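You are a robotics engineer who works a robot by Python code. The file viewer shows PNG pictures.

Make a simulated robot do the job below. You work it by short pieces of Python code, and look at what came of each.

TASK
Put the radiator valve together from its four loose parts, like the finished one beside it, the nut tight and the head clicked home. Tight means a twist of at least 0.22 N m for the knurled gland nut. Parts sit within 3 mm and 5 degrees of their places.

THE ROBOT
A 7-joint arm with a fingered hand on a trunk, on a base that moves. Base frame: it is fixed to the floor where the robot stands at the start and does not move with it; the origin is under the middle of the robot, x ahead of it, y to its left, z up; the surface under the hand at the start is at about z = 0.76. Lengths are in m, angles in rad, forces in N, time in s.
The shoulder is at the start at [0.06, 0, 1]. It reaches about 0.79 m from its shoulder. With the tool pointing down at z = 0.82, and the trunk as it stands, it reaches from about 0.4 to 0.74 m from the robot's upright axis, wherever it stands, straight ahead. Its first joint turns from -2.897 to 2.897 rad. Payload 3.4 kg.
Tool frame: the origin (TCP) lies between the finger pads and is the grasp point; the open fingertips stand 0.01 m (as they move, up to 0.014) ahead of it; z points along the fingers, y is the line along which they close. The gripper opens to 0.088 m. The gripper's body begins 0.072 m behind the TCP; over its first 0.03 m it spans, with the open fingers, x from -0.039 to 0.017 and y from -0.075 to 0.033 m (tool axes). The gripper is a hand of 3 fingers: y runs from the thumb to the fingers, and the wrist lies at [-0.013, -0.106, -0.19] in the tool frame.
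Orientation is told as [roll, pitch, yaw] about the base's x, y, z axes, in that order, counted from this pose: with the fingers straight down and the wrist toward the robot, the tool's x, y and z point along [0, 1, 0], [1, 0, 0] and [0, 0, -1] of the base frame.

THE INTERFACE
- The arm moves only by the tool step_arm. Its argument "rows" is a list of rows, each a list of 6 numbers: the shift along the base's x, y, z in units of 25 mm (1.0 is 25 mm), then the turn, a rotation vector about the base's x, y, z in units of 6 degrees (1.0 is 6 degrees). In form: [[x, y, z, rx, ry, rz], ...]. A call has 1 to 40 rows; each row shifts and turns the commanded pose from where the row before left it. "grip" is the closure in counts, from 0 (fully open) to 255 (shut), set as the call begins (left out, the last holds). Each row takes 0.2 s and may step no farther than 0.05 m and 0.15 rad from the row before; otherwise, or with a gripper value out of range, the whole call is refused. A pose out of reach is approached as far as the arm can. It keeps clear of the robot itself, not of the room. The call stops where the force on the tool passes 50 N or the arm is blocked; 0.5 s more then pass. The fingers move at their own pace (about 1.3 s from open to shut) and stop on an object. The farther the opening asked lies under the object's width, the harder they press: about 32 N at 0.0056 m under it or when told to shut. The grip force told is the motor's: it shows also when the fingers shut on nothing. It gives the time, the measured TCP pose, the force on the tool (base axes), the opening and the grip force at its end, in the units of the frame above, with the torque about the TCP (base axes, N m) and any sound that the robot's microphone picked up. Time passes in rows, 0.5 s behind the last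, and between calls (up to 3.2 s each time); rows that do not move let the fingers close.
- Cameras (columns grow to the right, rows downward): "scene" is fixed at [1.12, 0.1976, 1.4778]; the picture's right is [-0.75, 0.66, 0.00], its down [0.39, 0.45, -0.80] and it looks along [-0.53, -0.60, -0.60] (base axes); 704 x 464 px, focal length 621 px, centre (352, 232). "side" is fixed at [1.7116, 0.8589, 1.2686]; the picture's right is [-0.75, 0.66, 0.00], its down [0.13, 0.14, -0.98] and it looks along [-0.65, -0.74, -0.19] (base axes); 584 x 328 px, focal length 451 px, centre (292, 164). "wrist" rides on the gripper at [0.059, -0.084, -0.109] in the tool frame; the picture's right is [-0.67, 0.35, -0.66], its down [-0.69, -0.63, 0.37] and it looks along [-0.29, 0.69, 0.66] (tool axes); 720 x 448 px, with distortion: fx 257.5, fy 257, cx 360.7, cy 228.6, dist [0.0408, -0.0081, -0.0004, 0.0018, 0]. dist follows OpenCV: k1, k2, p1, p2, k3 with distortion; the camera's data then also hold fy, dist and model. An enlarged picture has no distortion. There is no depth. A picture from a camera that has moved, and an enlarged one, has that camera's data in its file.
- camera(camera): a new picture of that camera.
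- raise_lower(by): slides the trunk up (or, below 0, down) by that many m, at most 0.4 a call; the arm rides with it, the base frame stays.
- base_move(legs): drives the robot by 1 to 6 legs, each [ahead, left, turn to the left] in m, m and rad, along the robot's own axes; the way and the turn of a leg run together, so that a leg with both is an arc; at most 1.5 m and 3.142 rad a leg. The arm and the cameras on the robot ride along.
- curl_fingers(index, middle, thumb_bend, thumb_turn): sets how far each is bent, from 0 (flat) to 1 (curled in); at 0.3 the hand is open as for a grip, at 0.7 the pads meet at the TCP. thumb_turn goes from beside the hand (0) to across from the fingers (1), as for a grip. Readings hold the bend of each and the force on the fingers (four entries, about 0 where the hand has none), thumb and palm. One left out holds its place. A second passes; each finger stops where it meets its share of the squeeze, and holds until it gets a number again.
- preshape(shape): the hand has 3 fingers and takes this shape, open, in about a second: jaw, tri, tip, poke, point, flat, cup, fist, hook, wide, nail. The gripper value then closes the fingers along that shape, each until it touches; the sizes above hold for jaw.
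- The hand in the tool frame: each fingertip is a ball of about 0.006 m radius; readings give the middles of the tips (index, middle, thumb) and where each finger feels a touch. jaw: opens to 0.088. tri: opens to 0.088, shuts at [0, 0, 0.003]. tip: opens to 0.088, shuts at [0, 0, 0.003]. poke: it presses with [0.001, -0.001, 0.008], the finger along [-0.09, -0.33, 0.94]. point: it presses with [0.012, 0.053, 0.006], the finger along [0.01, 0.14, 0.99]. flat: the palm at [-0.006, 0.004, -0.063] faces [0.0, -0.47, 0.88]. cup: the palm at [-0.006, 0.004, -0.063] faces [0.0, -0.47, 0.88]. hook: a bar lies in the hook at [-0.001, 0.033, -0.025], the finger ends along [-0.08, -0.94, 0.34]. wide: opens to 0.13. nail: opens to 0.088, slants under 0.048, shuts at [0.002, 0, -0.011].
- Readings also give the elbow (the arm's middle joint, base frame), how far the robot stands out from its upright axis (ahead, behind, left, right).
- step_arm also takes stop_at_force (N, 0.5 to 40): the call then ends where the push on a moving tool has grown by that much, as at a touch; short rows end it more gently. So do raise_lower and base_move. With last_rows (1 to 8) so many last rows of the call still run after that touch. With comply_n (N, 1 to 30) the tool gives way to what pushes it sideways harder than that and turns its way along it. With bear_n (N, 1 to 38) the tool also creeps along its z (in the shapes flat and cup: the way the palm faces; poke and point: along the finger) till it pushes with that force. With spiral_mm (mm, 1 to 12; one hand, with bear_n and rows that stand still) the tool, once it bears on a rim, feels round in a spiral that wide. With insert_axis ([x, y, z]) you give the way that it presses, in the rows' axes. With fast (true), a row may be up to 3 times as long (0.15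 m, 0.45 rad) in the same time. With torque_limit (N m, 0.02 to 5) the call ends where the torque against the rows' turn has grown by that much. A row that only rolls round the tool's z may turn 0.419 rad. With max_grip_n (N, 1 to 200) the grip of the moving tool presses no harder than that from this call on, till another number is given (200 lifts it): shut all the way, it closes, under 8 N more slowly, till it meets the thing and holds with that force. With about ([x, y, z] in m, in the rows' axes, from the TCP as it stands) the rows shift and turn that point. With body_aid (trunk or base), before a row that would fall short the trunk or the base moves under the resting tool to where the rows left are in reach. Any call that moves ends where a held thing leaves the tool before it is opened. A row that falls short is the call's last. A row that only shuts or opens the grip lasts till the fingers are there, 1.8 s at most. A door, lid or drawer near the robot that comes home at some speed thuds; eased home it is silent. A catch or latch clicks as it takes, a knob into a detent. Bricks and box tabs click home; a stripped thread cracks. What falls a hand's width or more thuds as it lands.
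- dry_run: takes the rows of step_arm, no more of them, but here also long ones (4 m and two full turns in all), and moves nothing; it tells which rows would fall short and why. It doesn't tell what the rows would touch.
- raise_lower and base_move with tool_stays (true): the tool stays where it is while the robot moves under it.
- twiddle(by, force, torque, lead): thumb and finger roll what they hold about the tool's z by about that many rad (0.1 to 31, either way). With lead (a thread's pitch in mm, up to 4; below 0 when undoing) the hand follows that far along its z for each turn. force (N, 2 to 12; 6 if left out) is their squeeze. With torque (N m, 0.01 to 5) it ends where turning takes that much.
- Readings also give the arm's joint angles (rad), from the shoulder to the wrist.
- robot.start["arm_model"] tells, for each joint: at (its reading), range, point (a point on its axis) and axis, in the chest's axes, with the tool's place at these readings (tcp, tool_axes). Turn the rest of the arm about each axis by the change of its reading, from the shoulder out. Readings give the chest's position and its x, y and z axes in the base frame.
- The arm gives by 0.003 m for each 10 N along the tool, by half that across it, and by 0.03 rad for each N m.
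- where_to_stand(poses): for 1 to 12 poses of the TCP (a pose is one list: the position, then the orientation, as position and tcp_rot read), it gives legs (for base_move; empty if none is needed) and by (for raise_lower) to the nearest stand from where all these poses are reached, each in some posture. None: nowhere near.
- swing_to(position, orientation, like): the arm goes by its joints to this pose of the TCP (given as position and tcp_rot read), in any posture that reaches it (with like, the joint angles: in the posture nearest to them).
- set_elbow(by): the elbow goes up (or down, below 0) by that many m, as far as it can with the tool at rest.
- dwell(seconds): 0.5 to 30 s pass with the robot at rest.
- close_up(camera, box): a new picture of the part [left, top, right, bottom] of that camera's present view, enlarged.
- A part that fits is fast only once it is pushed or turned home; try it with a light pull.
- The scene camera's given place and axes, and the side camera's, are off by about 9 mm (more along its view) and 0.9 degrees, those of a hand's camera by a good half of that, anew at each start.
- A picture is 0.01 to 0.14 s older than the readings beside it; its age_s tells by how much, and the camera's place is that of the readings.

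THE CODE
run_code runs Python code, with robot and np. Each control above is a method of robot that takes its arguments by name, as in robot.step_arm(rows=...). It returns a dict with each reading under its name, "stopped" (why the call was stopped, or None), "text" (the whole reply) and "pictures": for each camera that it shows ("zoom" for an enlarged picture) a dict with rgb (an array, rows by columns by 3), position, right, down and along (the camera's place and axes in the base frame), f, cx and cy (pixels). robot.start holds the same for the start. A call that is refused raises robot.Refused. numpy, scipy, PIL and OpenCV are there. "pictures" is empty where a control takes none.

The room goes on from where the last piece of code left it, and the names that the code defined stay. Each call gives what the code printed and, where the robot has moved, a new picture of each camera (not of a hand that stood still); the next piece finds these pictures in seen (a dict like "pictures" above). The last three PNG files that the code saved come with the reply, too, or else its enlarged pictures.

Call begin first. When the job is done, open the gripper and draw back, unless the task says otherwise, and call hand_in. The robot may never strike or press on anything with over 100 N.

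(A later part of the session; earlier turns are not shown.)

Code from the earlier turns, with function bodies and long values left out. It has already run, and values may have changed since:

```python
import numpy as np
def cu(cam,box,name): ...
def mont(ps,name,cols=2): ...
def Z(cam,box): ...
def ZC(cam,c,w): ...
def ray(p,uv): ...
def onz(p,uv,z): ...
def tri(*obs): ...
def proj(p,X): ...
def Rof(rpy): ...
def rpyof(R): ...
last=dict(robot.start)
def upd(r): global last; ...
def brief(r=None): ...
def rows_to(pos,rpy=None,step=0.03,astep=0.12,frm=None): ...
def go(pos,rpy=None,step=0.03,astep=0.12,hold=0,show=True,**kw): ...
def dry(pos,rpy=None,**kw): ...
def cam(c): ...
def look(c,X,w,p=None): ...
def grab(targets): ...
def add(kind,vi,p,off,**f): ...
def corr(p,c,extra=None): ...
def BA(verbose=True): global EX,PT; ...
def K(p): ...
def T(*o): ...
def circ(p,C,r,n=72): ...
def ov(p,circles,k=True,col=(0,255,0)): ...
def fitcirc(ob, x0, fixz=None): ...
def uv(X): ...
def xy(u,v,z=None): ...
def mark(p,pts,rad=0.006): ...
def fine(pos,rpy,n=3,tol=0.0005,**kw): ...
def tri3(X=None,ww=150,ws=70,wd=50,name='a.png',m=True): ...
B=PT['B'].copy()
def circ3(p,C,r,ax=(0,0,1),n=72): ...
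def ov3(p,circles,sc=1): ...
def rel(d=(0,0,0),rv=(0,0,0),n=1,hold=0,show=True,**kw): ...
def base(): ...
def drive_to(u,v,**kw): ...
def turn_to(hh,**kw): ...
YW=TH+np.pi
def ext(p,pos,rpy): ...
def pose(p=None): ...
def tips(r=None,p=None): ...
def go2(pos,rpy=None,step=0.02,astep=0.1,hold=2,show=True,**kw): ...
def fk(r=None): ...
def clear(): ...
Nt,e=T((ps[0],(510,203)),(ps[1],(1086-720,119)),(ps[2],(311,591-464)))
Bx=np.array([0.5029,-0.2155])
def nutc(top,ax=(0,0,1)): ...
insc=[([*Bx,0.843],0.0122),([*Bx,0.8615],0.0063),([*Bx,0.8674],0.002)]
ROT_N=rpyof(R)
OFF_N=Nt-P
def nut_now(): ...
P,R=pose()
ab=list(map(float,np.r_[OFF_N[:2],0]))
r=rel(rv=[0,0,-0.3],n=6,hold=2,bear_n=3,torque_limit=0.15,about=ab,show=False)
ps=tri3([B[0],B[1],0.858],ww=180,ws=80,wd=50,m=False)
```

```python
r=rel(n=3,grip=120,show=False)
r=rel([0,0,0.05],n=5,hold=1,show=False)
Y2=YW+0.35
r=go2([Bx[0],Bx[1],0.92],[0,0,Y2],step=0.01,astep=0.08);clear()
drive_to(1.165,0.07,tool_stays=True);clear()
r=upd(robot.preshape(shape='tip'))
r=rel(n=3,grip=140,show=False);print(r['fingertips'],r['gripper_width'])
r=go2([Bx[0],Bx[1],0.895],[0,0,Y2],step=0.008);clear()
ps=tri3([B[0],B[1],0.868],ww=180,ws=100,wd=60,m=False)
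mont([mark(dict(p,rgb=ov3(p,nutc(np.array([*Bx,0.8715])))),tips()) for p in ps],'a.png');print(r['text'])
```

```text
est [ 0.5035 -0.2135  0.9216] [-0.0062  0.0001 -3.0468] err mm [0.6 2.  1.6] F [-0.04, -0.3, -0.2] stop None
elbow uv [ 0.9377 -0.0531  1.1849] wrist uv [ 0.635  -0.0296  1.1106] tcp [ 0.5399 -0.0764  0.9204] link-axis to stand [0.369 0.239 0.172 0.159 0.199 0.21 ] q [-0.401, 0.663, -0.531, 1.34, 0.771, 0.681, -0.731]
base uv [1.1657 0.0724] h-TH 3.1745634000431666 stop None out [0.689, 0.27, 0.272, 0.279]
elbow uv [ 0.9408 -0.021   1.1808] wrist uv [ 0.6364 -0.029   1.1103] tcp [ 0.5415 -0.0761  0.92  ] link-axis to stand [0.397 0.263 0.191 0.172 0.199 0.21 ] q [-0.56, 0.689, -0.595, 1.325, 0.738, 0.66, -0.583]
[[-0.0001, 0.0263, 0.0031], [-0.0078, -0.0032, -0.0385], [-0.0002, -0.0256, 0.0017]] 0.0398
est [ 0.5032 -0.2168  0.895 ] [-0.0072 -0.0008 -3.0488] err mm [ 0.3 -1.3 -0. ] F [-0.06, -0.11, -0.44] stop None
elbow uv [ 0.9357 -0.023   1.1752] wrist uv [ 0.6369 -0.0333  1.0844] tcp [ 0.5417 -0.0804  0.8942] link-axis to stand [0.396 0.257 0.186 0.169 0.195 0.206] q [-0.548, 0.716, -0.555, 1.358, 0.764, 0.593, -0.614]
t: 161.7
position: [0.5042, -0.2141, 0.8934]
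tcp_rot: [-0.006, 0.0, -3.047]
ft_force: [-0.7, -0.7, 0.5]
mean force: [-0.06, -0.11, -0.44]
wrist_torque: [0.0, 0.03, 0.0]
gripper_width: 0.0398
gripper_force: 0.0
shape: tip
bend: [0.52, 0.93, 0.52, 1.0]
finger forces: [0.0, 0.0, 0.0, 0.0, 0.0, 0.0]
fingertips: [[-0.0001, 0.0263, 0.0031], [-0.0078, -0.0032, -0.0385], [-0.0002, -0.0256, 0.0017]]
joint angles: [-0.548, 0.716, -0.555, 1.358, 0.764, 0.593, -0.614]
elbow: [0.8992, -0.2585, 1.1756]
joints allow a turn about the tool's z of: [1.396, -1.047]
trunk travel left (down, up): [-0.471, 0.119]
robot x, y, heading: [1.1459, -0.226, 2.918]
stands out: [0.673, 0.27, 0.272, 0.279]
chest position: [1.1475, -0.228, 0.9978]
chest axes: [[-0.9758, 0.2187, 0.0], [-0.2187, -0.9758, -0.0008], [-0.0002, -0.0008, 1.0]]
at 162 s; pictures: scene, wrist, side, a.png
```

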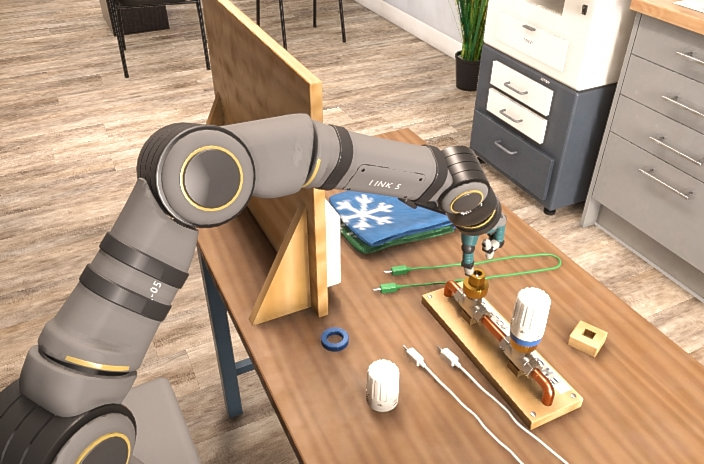

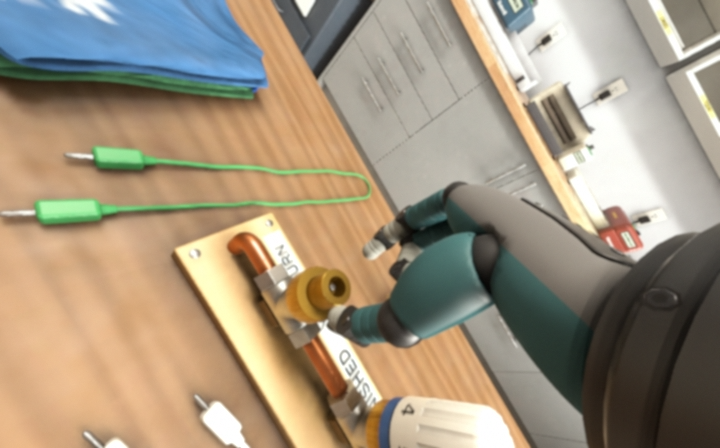

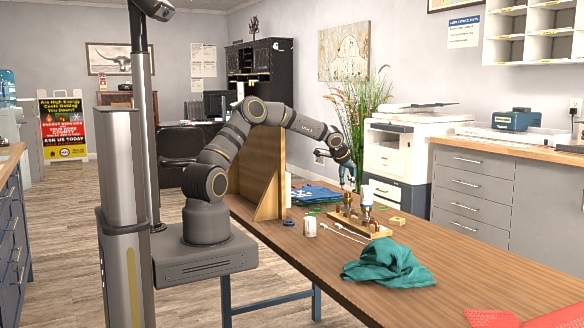

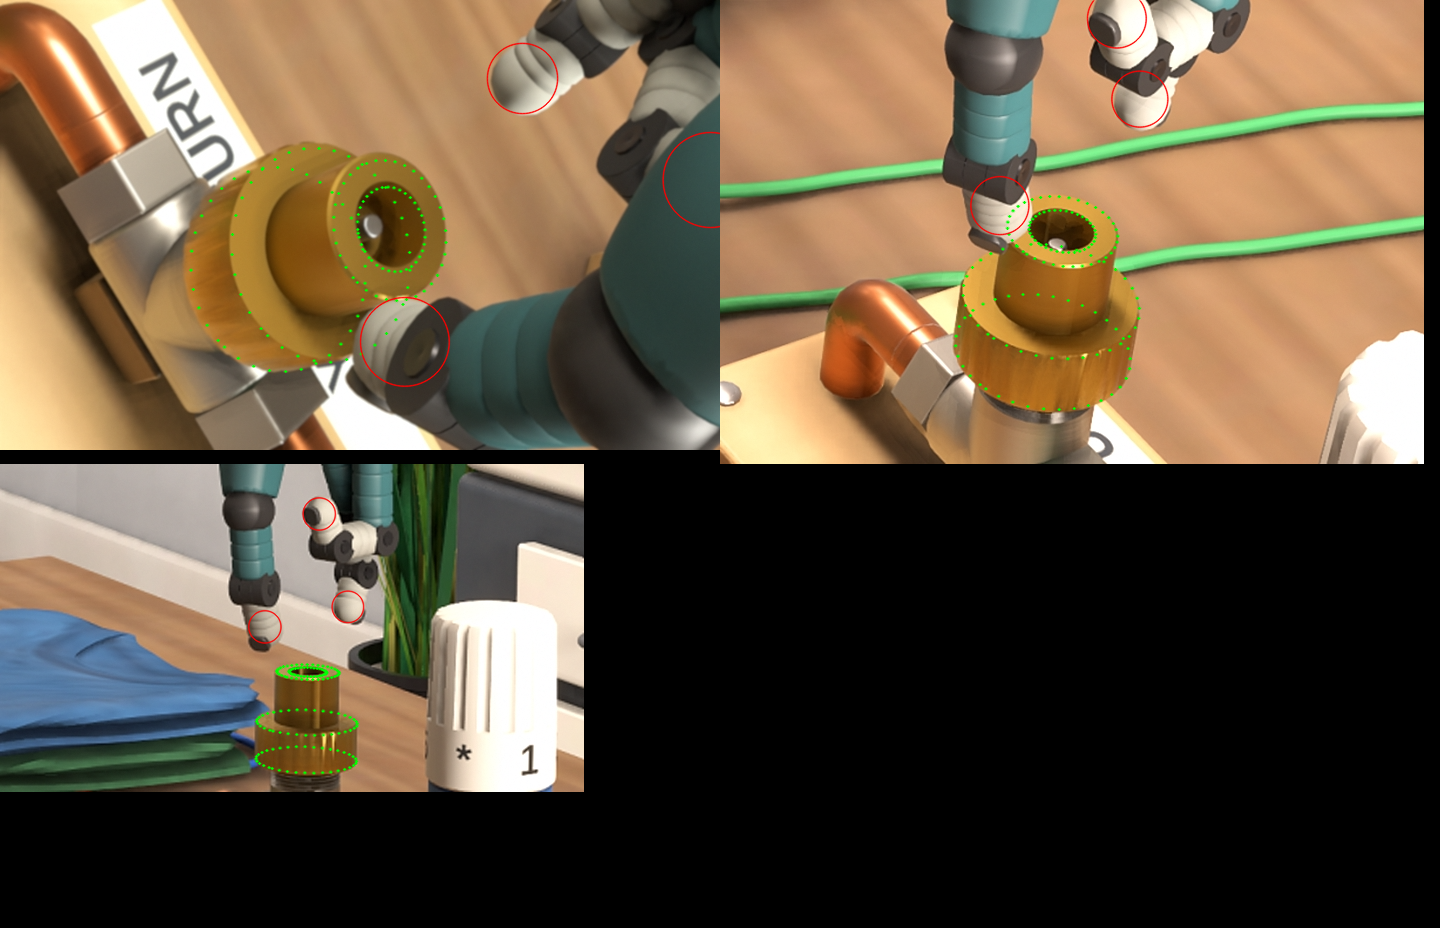

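```python
ref_d=look('side',[B[0],B[1],0.855],45);ref_s=look('scene',[B[0],B[1],0.855],70)
r=go2([Bx[0],Bx[1]-0.0003,0.866],[0,0,Y2],step=0.008,stop_at_force=4)
P,R=pose();e=Bx-P[:2]
if np.abs(e).max()>0.0008: r=rel([0.6*e[0],0.6*e[1],0],hold=2,show=False);print(pose()[0])
r=upd(robot.twiddle(by=6.3,force=6,lead=1.5));print(r['text']);print(pose()[0])
def nutcheck(ztop,name='a.png'):
    ps=[look('wrist',[B[0],B[1],0.855],180),look('scene',[B[0],B[1],0.855],70),look('side',[B[0],B[1],0.855],45)]
    mont([ov3(p,nutc(np.array([*Bx,ztop]))) for p in ps]+[ref_d],name);return ps
ps=nutcheck(0.8715)
```

```text
est [ 0.5034 -0.2155  0.8646] [ 0.0068  0.0003 -3.0474] err mm [ 0.5  0.3 -1.4] F [0.14, -0.39, -0.14] stop None
t: 186.5
position: [0.5025, -0.214, 0.8622]
tcp_rot: [0.006, 0.0, -3.049]
ft_force: [0.3, -0.1, 0.2]
mean force: [-0.26, -0.06, 0.03]
wrist_torque: [0.03, 0.0, -0.03]
gripper_width: 0.0242
gripper_force: 0.1
shape: tip
bend: [0.59, 0.95, 0.61, 1.0]
finger forces: [0.0, 0.1, 0.1, 0.1, 0.0, 0.0]
fingertips: [[0.0055, 0.0182, 0.004], [-0.0073, -0.0031, -0.043], [-0.0064, -0.0197, 0.0025]]
joint angles: [-0.503, 0.754, -0.49, 1.381, 0.813, 0.527, -0.675]
elbow: [0.8902, -0.2561, 1.1661]
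trunk travel left (down, up): [-0.471, 0.119]
robot x, y, heading: [1.1459, -0.226, 2.918]
stands out: [0.67, 0.27, 0.272, 0.279]
chest position: [1.1475, -0.2279, 0.9978]
chest axes: [[-0.9758, 0.2188, 0.0], [-0.2188, -0.9758, -0.0008], [-0.0002, -0.0008, 1.0]]
fingers rolled: 6.283
strokes: 10
[ 0.5028 -0.2162  0.8633]
at 187 s; pictures: scene, wrist, side, a.png
```

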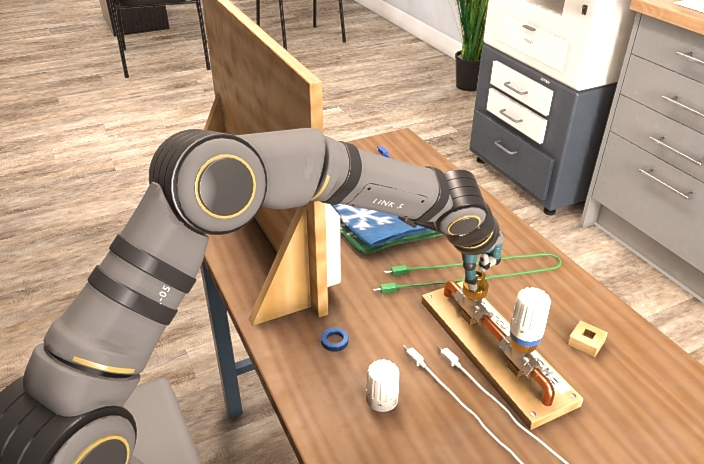

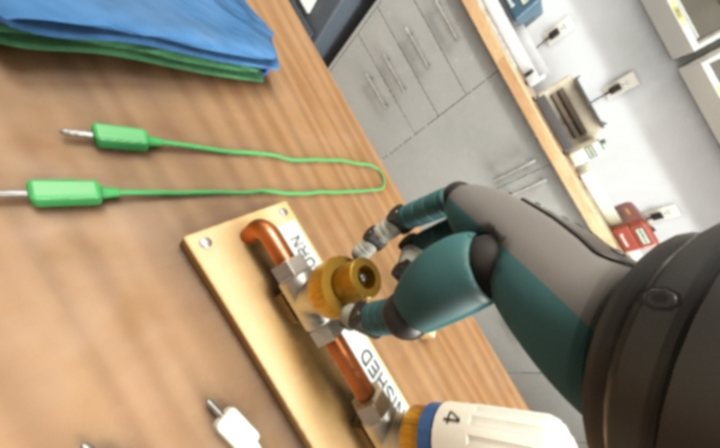

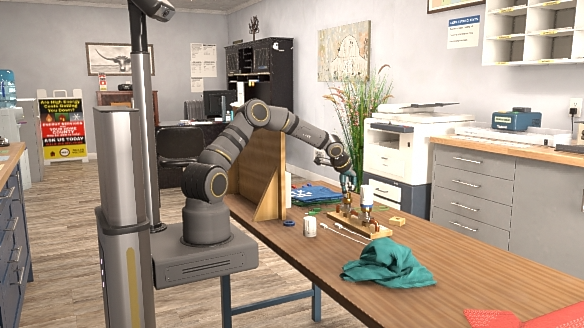

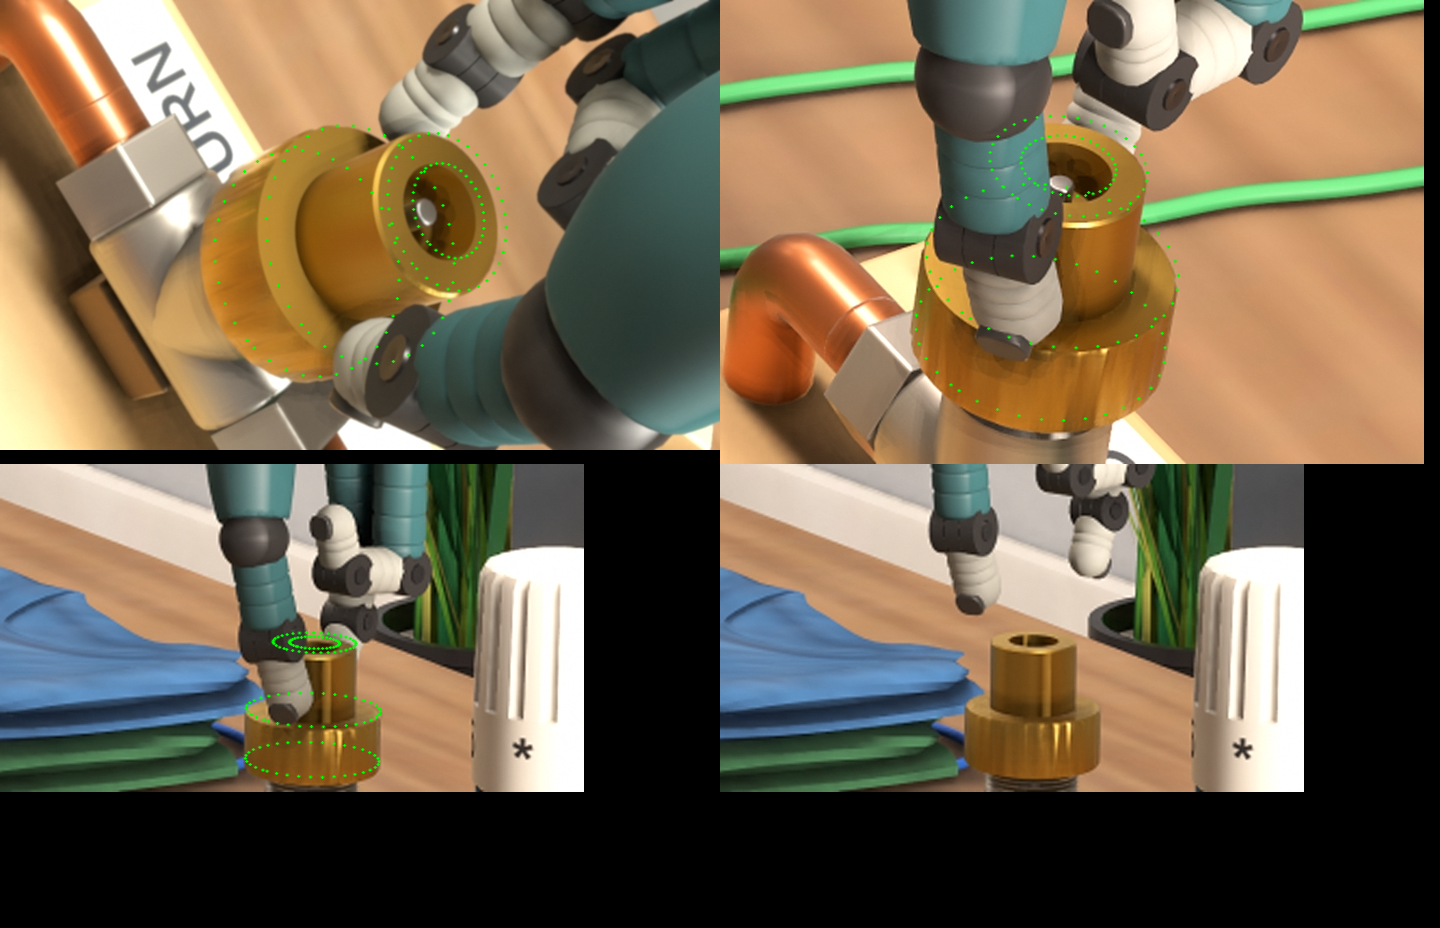

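```python
r=upd(robot.twiddle(by=14,force=7,lead=2.0,torque=0.08));print(r['text']);print(pose()[0])
ps=nutcheck(0.867)
```

```text
t: 217.1
position: [0.5026, -0.2157, 0.8614]
tcp_rot: [0.006, 0.0, -3.049]
ft_force: [-0.4, 0.7, -0.5]
mean force: [1.66, -0.16, 0.16]
wrist_torque: [0.03, -0.01, -0.02]
gripper_width: 0.027
gripper_force: 0.2
shape: tip
bend: [0.57, 0.95, 0.58, 1.0]
finger forces: [0.0, 0.1, 0.1, 0.0, 0.0, 0.0]
fingertips: [[-0.0001, 0.0192, 0.0028], [-0.007, -0.0033, -0.0419], [-0.0002, -0.0202, 0.0033]]
joint angles: [-0.499, 0.759, -0.485, 1.381, 0.817, 0.522, -0.679]
elbow: [0.8906, -0.2565, 1.1654]
trunk travel left (down, up): [-0.471, 0.119]
robot x, y, heading: [1.1459, -0.226, 2.918]
stands out: [0.671, 0.27, 0.272, 0.279]
chest position: [1.1475, -0.228, 0.9978]
chest axes: [[-0.9758, 0.2187, 0.0], [-0.2187, -0.9758, -0.0008], [-0.0002, -0.0008, 1.0]]
fingers rolled: 9.46
strokes: 14
stopped: the twist at the wrist rose to the torque asked for
[ 0.5019 -0.2157  0.8612]
at 217 s; pictures: scene, wrist, side, a.png
```

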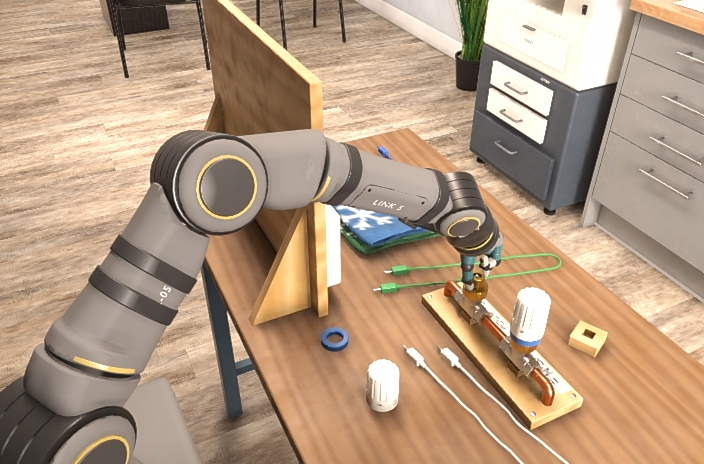

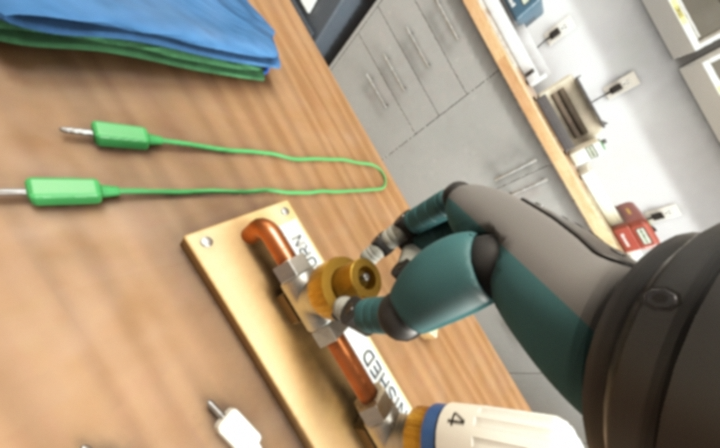

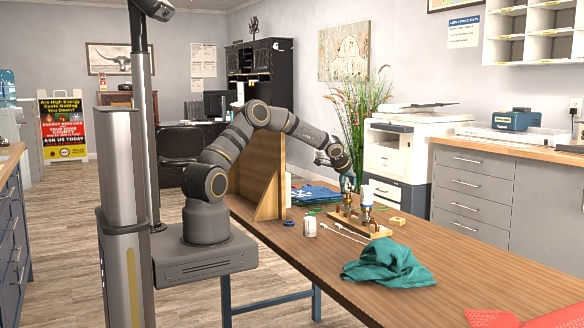

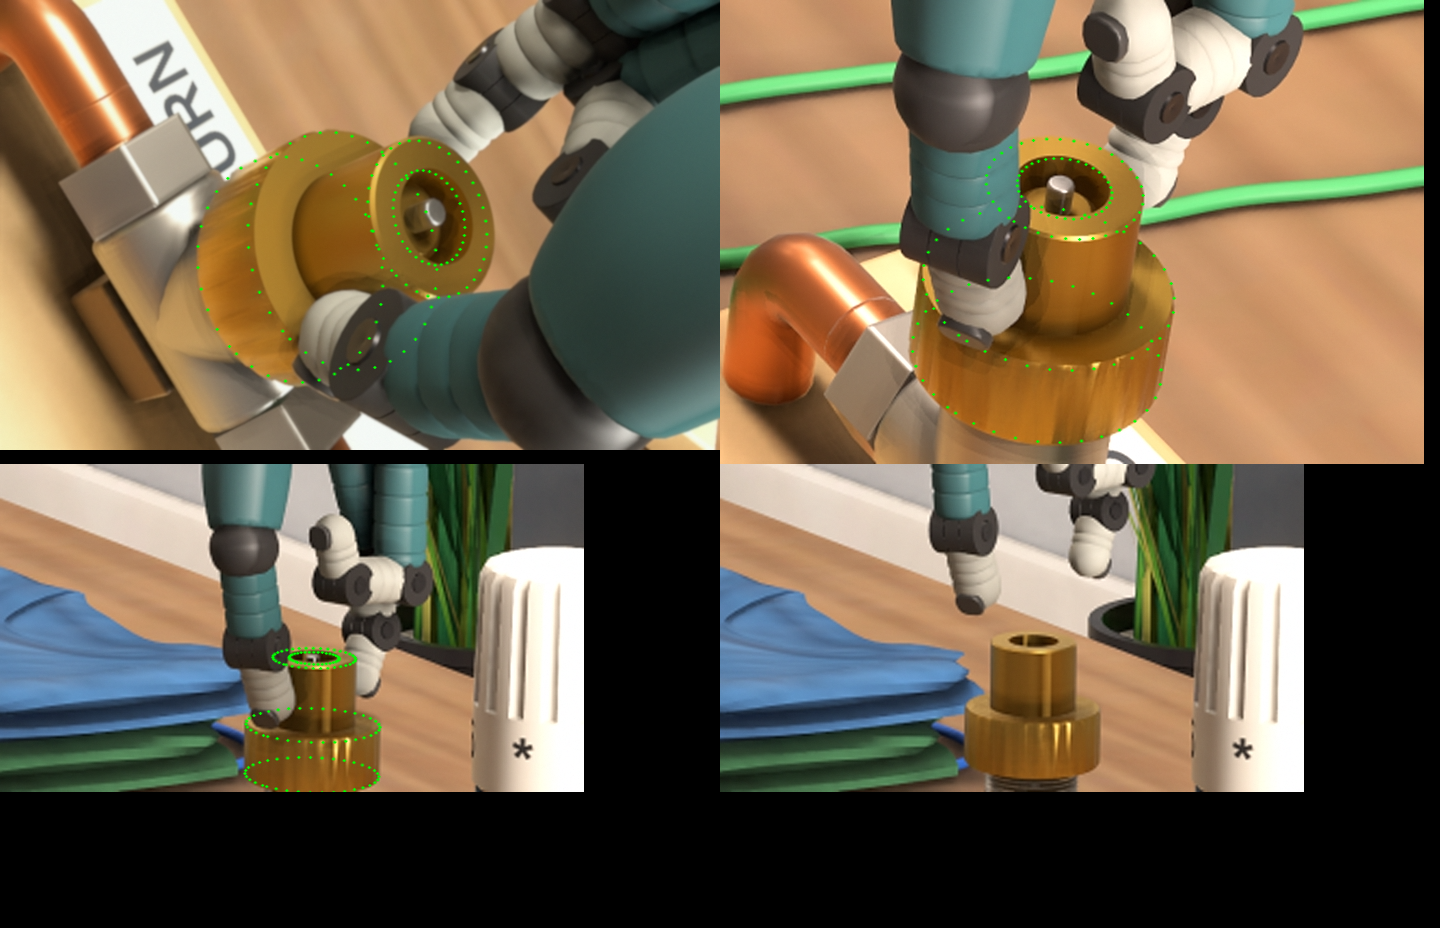

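```python
r=rel(n=2,grip=120,show=False)
r=rel([0,0,0.045],n=5,hold=1,show=False)
r=upd(robot.preshape(shape='tri'))
r=rel(n=3,grip=95,show=False);print(r['fingertips'],r['gripper_width'])
Y3=YW+0.45
r=go2([Bx[0],Bx[1],0.88],[0,0,Y3],step=0.01,astep=0.05)
r=go2([Bx[0]-0.0003,Bx[1],0.8435],[0,0,Y3],step=0.006,stop_at_force=4)
P,R=pose();e=Bx-P[:2]
if np.abs(e).max()>0.001: r=rel([0.6*e[0],0.6*e[1],0],hold=2,show=False);print(pose()[0])
clear()
ps=tri3([B[0],B[1],0.85],ww=200,ws=100,wd=60,m=False)
mont([mark(dict(p,rgb=ov3(p,nutc(np.array([*Bx,0.867])))),tips()) for p in ps],'a.png')
```

```text
[[0.0072, 0.0326, 0.0029], [-0.0072, 0.0328, 0.0023], [-0.0005, -0.034, 0.0033]] 0.0544
est [ 0.5028 -0.2158  0.88  ] [ 0.0048  0.0015 -2.9542] err mm [-0.1 -0.3 -0. ] F [-0.22, -0.35, 0.07] stop None
est [ 0.5036 -0.2156  0.8434] [-0.0032 -0.0022 -2.9437] err mm [ 1.  -0.1 -0.1] F [-0.13, -0.48, -0.17] stop None
elbow uv [ 0.9168 -0.0108  1.1608] wrist uv [ 0.6321 -0.0219  1.0325] tcp [ 0.5416 -0.079   0.8427] link-axis to stand [0.393 0.253 0.192 0.181 0.207 0.214] q [-0.424, 0.778, -0.4, 1.384, 0.883, 0.511, -0.873]
at 225 s; pictures: scene, wrist, side, a.png
```

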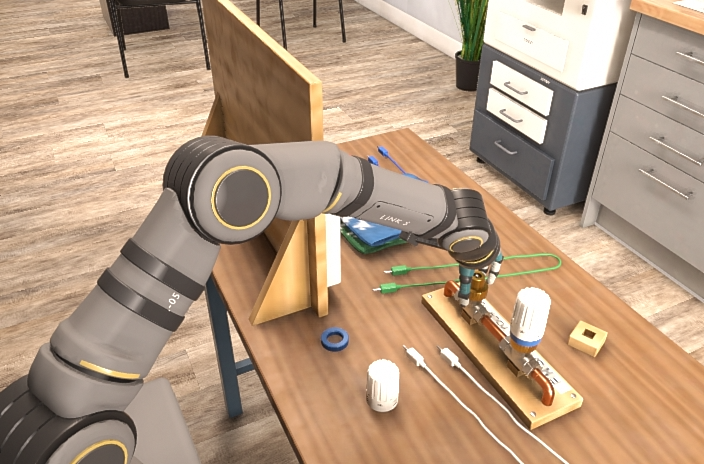

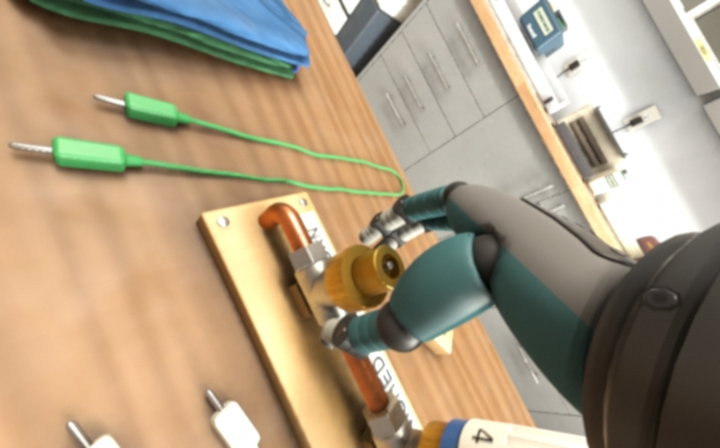

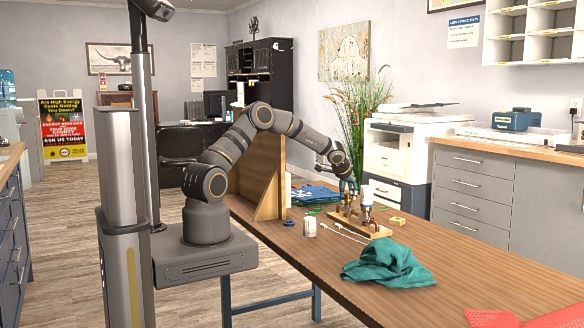

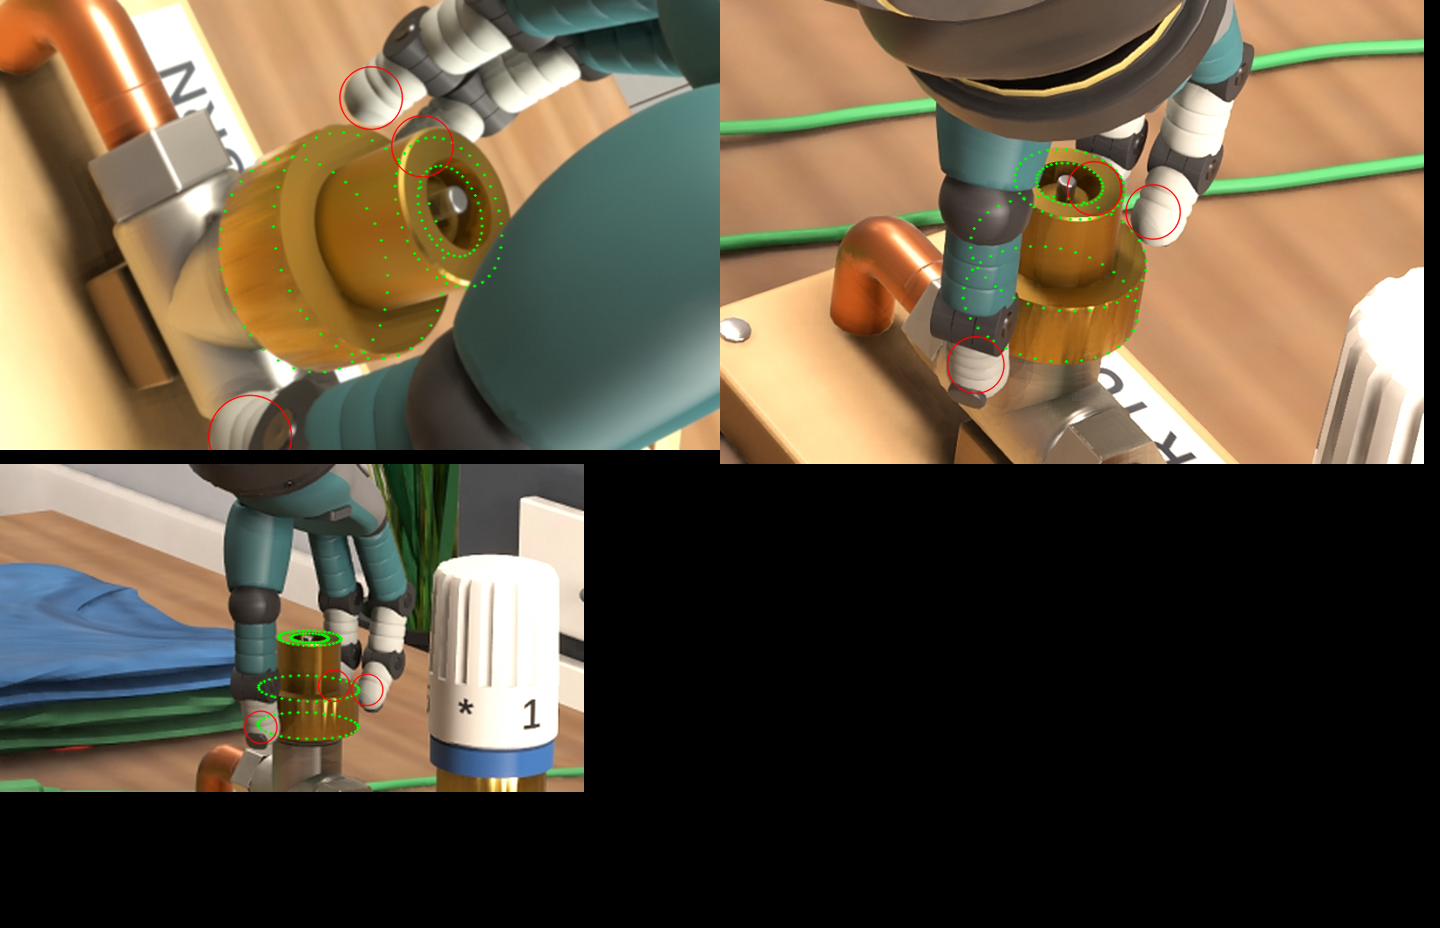

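```python
def ft(n=5):
    Ts=[];Fs=[]
    for i in range(n):
        r=upd(robot.dwell(seconds=0.5));Ts.append(r['wrist_torque']);Fs.append(r['mean force'])
    return np.mean(Fs,axis=0),np.mean(Ts,axis=0)
F0,T0=ft(10);print('zero',F0,T0)
r=rel(n=4,grip=255,max_grip_n=7,show=False)
r=rel(n=6,grip=255,max_grip_n=28,show=False);print(r['text'])
print(ft(4))
log=[]
for i in range(10):
    P,R=pose()
    r=rel(rv=[0,0,-0.03],n=3,hold=1,torque_limit=0.2,about=list(map(float,np.r_[Bx-P[:2],0])),show=False)
    F,Tq=ft(3);P,R=pose();log.append((rpyof(R)[2],Tq[2]))
    print(i,'yaw',round(rpyof(R)[2],3),'F',F,'T',Tq,r['stopped'],r.get('sound'),r['gripper_force'])
    if Tq[2]-T0[2]>0.2 or r['stopped']: break
print(last['text'])
```

```text
zero [ 0.008 -0.001  0.025] [-0.007  0.005  0.006]
t: 233.5
position: [0.5027, -0.2151, 0.8413]
tcp_rot: [-0.005, -0.003, -2.943]
ft_force: [-0.3, 0.1, -0.1]
mean force: [-1.19, -0.79, 0.26]
wrist_torque: [-0.01, 0.08, 0.06]
gripper_width: 0.0252
gripper_force: 28.3
shape: tri
bend: [0.56, 0.57, 0.56, 1.0]
finger forces: [14.0, 13.0, 0.0, 0.0, 26.7, 0.1]
fingertips: [[0.0085, 0.0215, 0.0021], [-0.0088, 0.0195, 0.0035], [0.0001, -0.0207, 0.0022]]
touch: [[0.0051, 0.0189, 0.0036], [-0.0065, 0.0182, 0.0045], [-0.0006, -0.0175, 0.0009]]
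joint angles: [-0.422, 0.778, -0.396, 1.386, 0.885, 0.51, -0.878]
elbow: [0.8859, -0.2458, 1.1563]
joints allow a turn about the tool's z of: [1.571, -1.047]
trunk travel left (down, up): [-0.471, 0.119]
robot x, y, heading: [1.1459, -0.226, 2.918]
stands out: [0.683, 0.27, 0.272, 0.279]
chest position: [1.1474, -0.228, 0.9975]
chest axes: [[-0.9758, 0.2187, -0.0001], [-0.2187, -0.9758, -0.0009], [-0.0003, -0.0009, 1.0]]
(array([-0.15 , -1.435, -0.03 ]), array([-0.0075,  0.0425,  0.035 ]))
0 yaw -2.971 F [ 1.3433 -2.91    0.2033] T [-0.0167  0.02    0.0667] None None 27.5
1 yaw -2.998 F [ 1.2333 -2.9133  0.6633] T [-0.0167  0.0433  0.0933] None None 28.1
2 yaw -3.026 F [ 1.19   -2.2033 -0.0367] T [-0.02    0.0067  0.14  ] None None 28.1
3 yaw -3.06 F [ 0.6633 -1.0333 -0.0033] T [0.01   0.0067 0.15  ] None None 28.0
4 yaw -3.085 F [-0.9833 -0.89   -0.08  ] T [-0.0267  0.02    0.15  ] None None 28.1
5 yaw -3.116 F [-0.9867 -2.9933 -0.1267] T [-0.0033  0.      0.17  ] None None 27.6
6 yaw 3.134 F [-1.6433  2.8433  0.7867] T [ 0.0233 -0.01    0.0833] None None 27.9
7 yaw 3.108 F [-1.5033  1.9367  0.0533] T [0.02   0.02   0.1967] None None 27.7
8 yaw 3.078 F [1.06 2.46 0.72] T [-0.0033  0.0133  0.2   ] None None 28.4
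9 yaw 3.052 F [0.6167 3.4    0.0933] T [ 0.0033 -0.0267  0.22  ] None None 27.7
t: 260.6
position: [0.5041, -0.2149, 0.8415]
tcp_rot: [-0.003, -0.004, 3.051]
ft_force: [0.6, 2.6, -1.0]
mean force: [1.03, 3.73, 0.03]
wrist_torque: [0.03, -0.01, 0.25]
gripper_width: 0.0239
gripper_force: 28.2
shape: tri
bend: [0.56, 0.58, 0.56, 1.0]
finger forces: [15.3, 10.5, 0.0, 0.0, 27.8, 0.0]
fingertips: [[0.008, 0.0205, 0.0029], [-0.0072, 0.0205, 0.0029], [0.0015, -0.0223, 0.0017]]
touch: [[0.0065, 0.0183, 0.0031], [-0.0051, 0.0171, 0.0043], [0.0015, -0.018, 0.0025]]
joint angles: [-0.639, 0.815, -0.623, 1.424, 0.805, 0.442, -0.442]
elbow: [0.8927, -0.2833, 1.1568]
trunk travel left (down, up): [-0.471, 0.119]
robot x, y, heading: [1.1459, -0.226, 2.918]
stands out: [0.683, 0.27, 0.272, 0.279]
chest position: [1.1475, -0.2276, 0.9975]
chest axes: [[-0.9758, 0.2188, -0.0001], [-0.2188, -0.9758, -0.0005], [-0.0002, -0.0005, 1.0]]
at 261 s; pictures: scene, wrist, side
```

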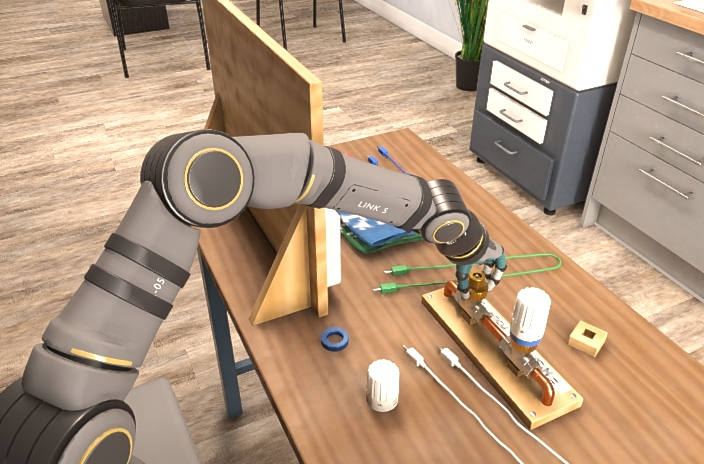

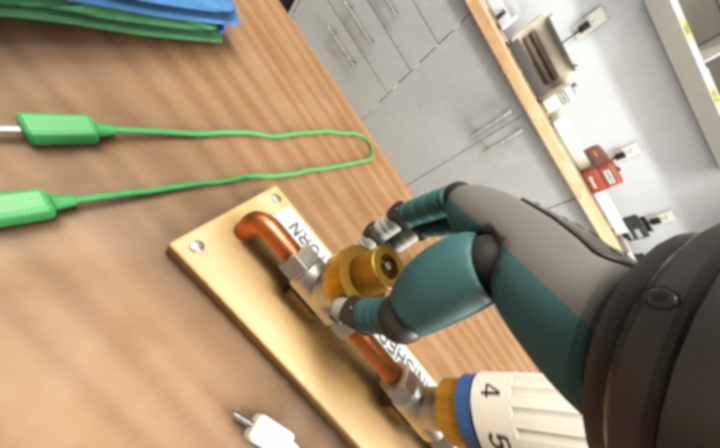

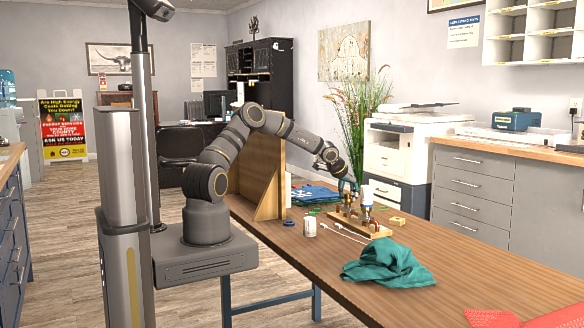

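```python
for i in range(10):
    P,R=pose()
    r=rel(rv=[0,0,-0.03],n=3,hold=1,torque_limit=0.2,about=list(map(float,np.r_[Bx-P[:2],0])),show=False)
    extra=[k for k in r if 'sound' in k or 'hear' in k]
    F,Tq=ft(4);P,R=pose();log.append((rpyof(R)[2],Tq[2]))
    print(i,'yaw',round(rpyof(R)[2],3),'F',F,'T',Tq,r['stopped'],[r[k] for k in extra],r['gripper_force'])
    if Tq[2]-T0[2]>0.295 or r['stopped']: break
print(ft(8));clear()
print(last['text'])
ps=nutcheck(0.867)
```

```text
0 yaw 3.021 F [-1.1875  3.3375 -0.04  ] T [0.     0.0225 0.22  ] None [] 27.9
1 yaw 2.992 F [0.69  2.345 0.095] T [0.01  0.02  0.195] None [] 27.9
2 yaw 2.962 F [0.45   2.6975 0.8775] T [0.0075 0.0025 0.2375] None [] 27.9
3 yaw 2.933 F [-0.88    1.3275  0.03  ] T [0.005 0.035 0.245] None [] 28.1
4 yaw 2.903 F [ 0.785   2.4825 -0.015 ] T [ 0.005  -0.0075  0.2625] None [] 28.1
5 yaw 2.872 F [ 0.98   2.87  -0.015] T [-0.0075  0.0075  0.1975] None [] 27.9
6 yaw 2.842 F [2.185  3.7675 0.4575] T [0.     0.025  0.2775] None [] 27.4
7 yaw 2.811 F [1.2875 2.4525 0.095 ] T [-0.01    0.03    0.2525] None [] 27.9
8 yaw 2.78 F [-0.255  0.685 -0.16 ] T [0.015  0.0475 0.2625] None [] 28.1
9 yaw 2.752 F [-1.2575  3.9425 -0.12  ] T [0.02  0.055 0.295] None [] 28.4
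(array([-0.9187,  4.2963, -0.1025]), array([0.0125, 0.0475, 0.2387]))
elbow uv [ 0.9453 -0.0891  1.1322] wrist uv [ 0.6495 -0.0809  1.0315] tcp [ 0.5418 -0.0778  0.8422] link-axis to stand [0.385 0.224 0.136 0.11  0.148 0.179] q [-0.859, 0.948, -0.904, 1.4, 0.726, 0.511, 0.058]
t: 294.0
position: [0.5041, -0.2142, 0.8422]
tcp_rot: [-0.002, -0.009, 2.748]
ft_force: [-0.9, 4.9, 0.2]
mean force: [-0.73, 4.84, -0.21]
wrist_torque: [0.02, 0.08, 0.22]
gripper_width: 0.0234
gripper_force: 28.4
shape: tri
bend: [0.56, 0.58, 0.6, 1.0]
finger forces: [15.2, 12.8, 0.1, 0.0, 26.9, 0.1]
fingertips: [[0.0079, 0.021, 0.003], [-0.0086, 0.019, 0.0046], [-0.0008, -0.0212, 0.0019]]
touch: [[0.0073, 0.018, 0.0033], [-0.0065, 0.0173, 0.004], [0.0008, -0.0183, 0.0025]]
joint angles: [-0.859, 0.948, -0.904, 1.4, 0.726, 0.511, 0.058]
elbow: [0.8912, -0.3277, 1.1322]
trunk travel left (down, up): [-0.471, 0.119]
robot x, y, heading: [1.1459, -0.226, 2.918]
stands out: [0.679, 0.269, 0.272, 0.279]
chest position: [1.1473, -0.2276, 0.9975]
chest axes: [[-0.9758, 0.2188, -0.0003], [-0.2188, -0.9758, -0.0005], [-0.0004, -0.0004, 1.0]]
at 294 s; pictures: scene, wrist, side, a.png
```

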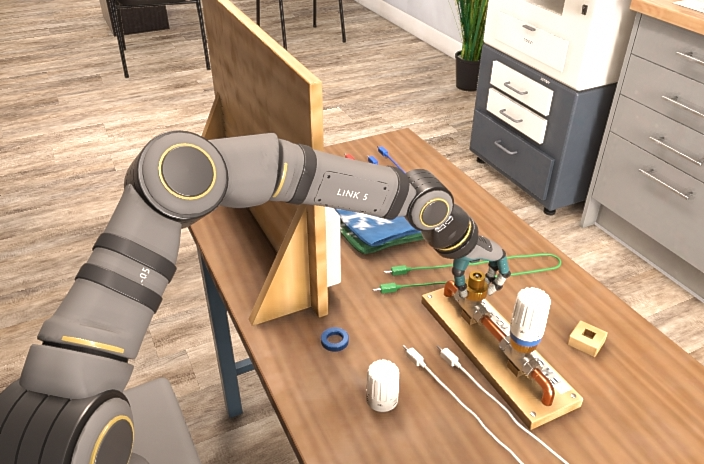

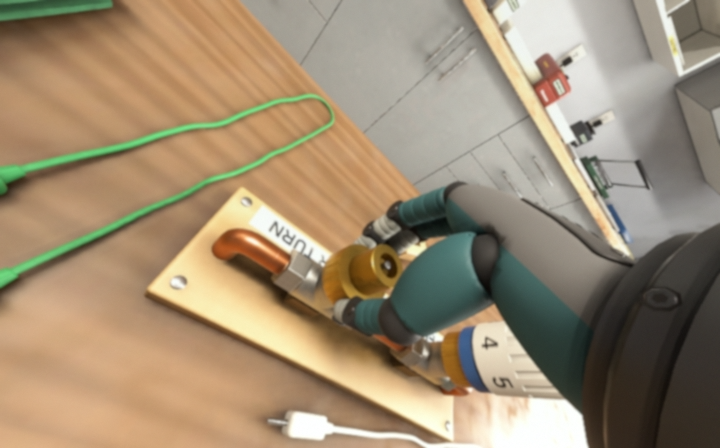

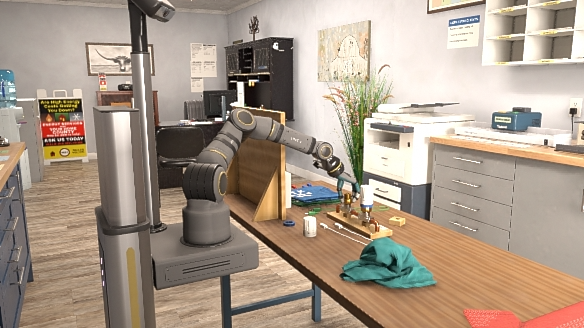

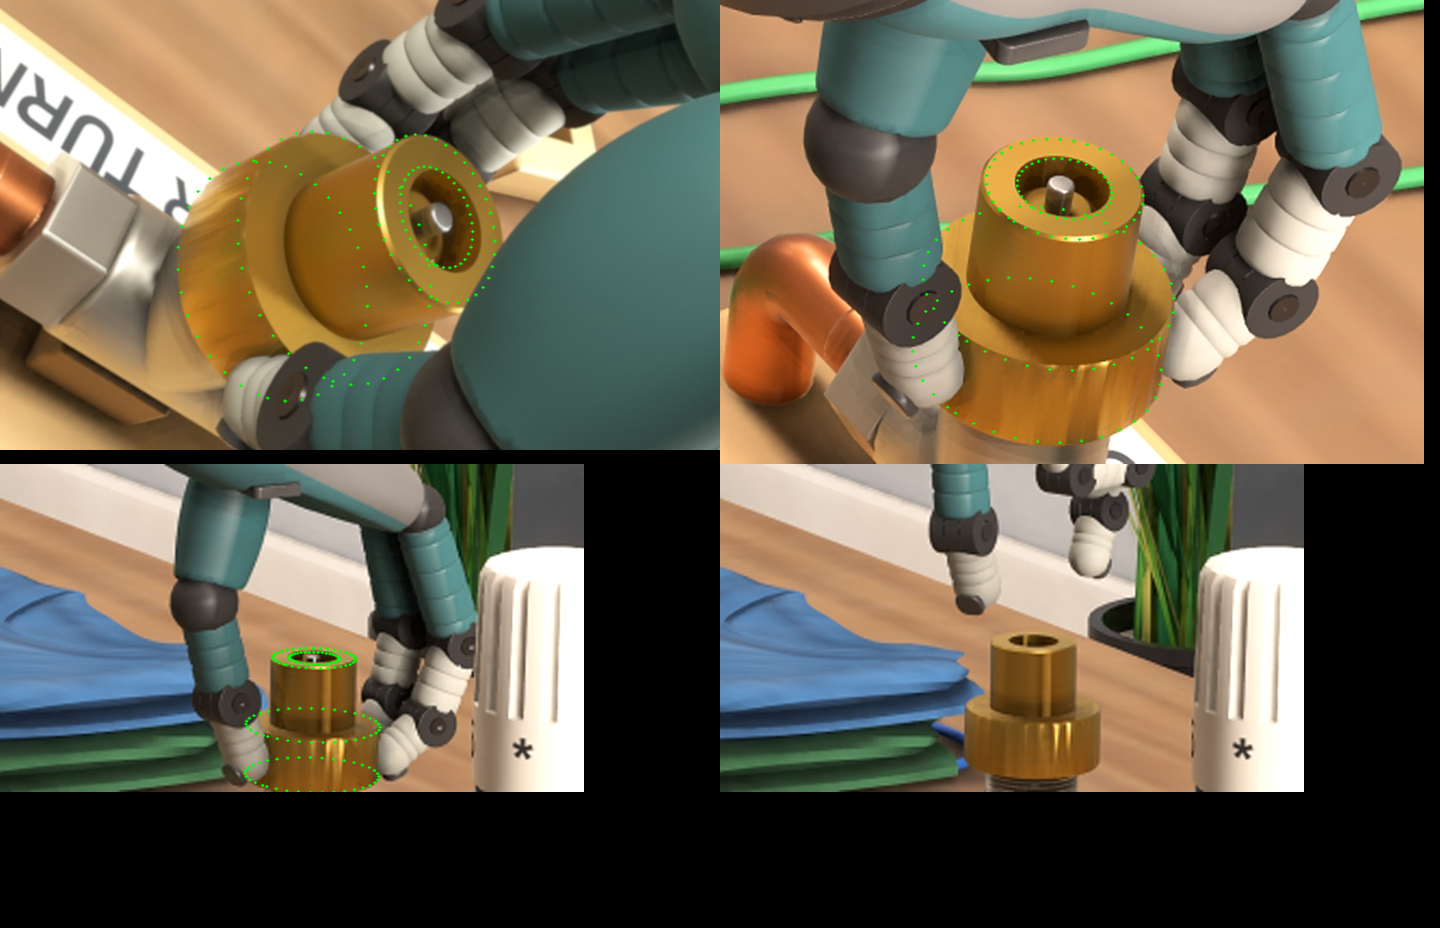

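```python
r=rel(n=3,grip=95,show=False)
r=go2([Bx[0]-0.0003,Bx[1],0.8438],[0,0,YW+0.35],step=0.006,astep=0.06,stop_at_force=4)
P,R=pose();e=Bx-P[:2]
if np.abs(e).max()>0.001: r=rel([0.6*e[0],0.6*e[1],0],hold=2,show=False);print(pose()[0])
r=rel(n=4,grip=255,max_grip_n=7,show=False)
r=rel(n=6,grip=255,max_grip_n=30,show=False);print(ft(3))
for i in range(9):
    P,R=pose()
    r=rel(rv=[0,0,-0.04],n=4,hold=0,torque_limit=0.25,about=list(map(float,np.r_[Bx-P[:2],0])),show=False)
    t1=r['wrist_torque'][2];txt=[l for l in r['text'].split('\n') if 'sound' in l or 'hear' in l or 'crack' in l]
    F,Tq=ft(2);P,R=pose()
    tz=(t1+2*Tq[2])/3
    print(i,'yaw',round(rpyof(R)[2],3),'F',F,'Tz',round(tz,3),r['stopped'],txt,r['gripper_force'])
    if tz>0.32 or r['stopped'] or txt: break
print(ft(4))
```

```text
est [ 0.5005 -0.2174  0.8434] [ 0.0052  0.007  -3.0609] err mm [-2.1 -1.9 -0.4] F [-0.02, 0.15, 0.04] stop None
[ 0.5024 -0.2159  0.8436]
(array([0.2733, 1.15  , 0.1333]), array([0.01  , 0.03  , 0.0533]))
0 yaw -3.1 F [-0.65  -0.385 -0.02 ] Tz 0.163 None [] 30.4
1 yaw -3.131 F [ 1.245  2.155 -0.205] Tz 0.243 None [] 29.7
2 yaw 3.107 F [-1.62 -0.51  0.07] Tz 0.22 None [] 29.9
3 yaw 3.066 F [-0.325 -3.335  0.155] Tz -0.013 None [] 30.1
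4 yaw 3.025 F [-0.785 -4.435 -0.03 ] Tz 0.007 None [] 30.0
5 yaw 2.986 F [-0.94 -6.24 -0.17] Tz 0.08 None [] 30.5
6 yaw 2.949 F [-0.7   -6.055 -0.44 ] Tz 0.18 None [] 30.0
7 yaw 2.909 F [ 1.12  -4.78   0.005] Tz 0.257 None [] 30.1
8 yaw 2.872 F [ 1.44 -4.39  0.12] Tz 0.307 None [] 29.8
(array([ 0.4625, -4.4125,  0.0075]), array([-0.0025,  0.035 ,  0.3025]))
at 327 s; pictures: scene, wrist, side
```

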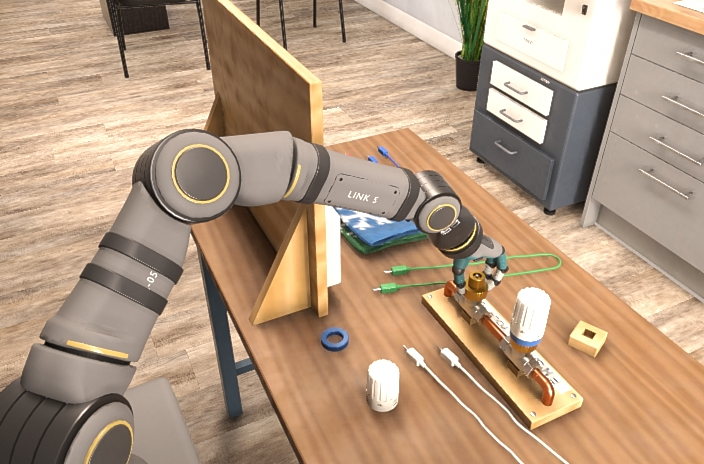

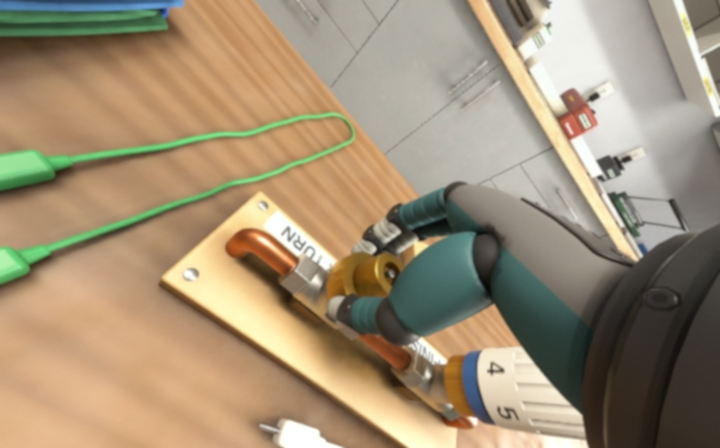

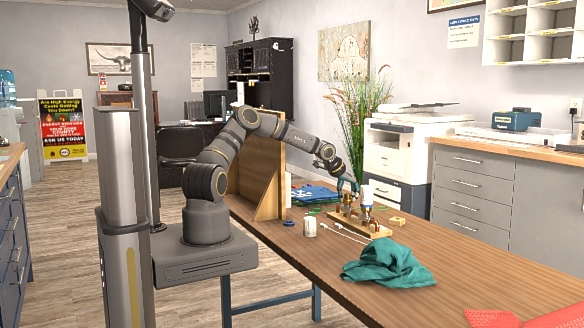

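```python
print(last['text']);print(pose()[0])
ps=nutcheck(0.867)
```

```text
t: 327.4
position: [0.5011, -0.2174, 0.8436]
tcp_rot: [0.008, 0.003, 2.871]
ft_force: [-0.2, -4.9, 0.5]
mean force: [0.04, -4.64, -0.05]
wrist_torque: [-0.02, 0.03, 0.22]
gripper_width: 0.0227
gripper_force: 30.1
shape: tri
bend: [0.59, 0.58, 0.55, 0.99]
finger forces: [13.9, 15.4, 0.1, 0.1, 27.9, 0.0]
fingertips: [[0.007, 0.018, 0.0029], [-0.0074, 0.0181, 0.0024], [0.0024, -0.0222, 0.0025]]
touch: [[0.0055, 0.0161, 0.0027], [-0.0066, 0.0169, 0.0028], [0.0029, -0.0182, 0.0026]]
joint angles: [-0.756, 0.883, -0.764, 1.391, 0.719, 0.482, -0.11]
elbow: [0.8883, -0.3036, 1.142]
trunk travel left (down, up): [-0.471, 0.119]
robot x, y, heading: [1.1459, -0.226, 2.918]
stands out: [0.682, 0.27, 0.272, 0.279]
chest position: [1.147, -0.2299, 0.9974]
chest axes: [[-0.9758, 0.2187, 0.0], [-0.2187, -0.9758, -0.0015], [-0.0003, -0.0014, 1.0]]
[ 0.5018 -0.2179  0.8427]
at 327 s; pictures: a.png
```

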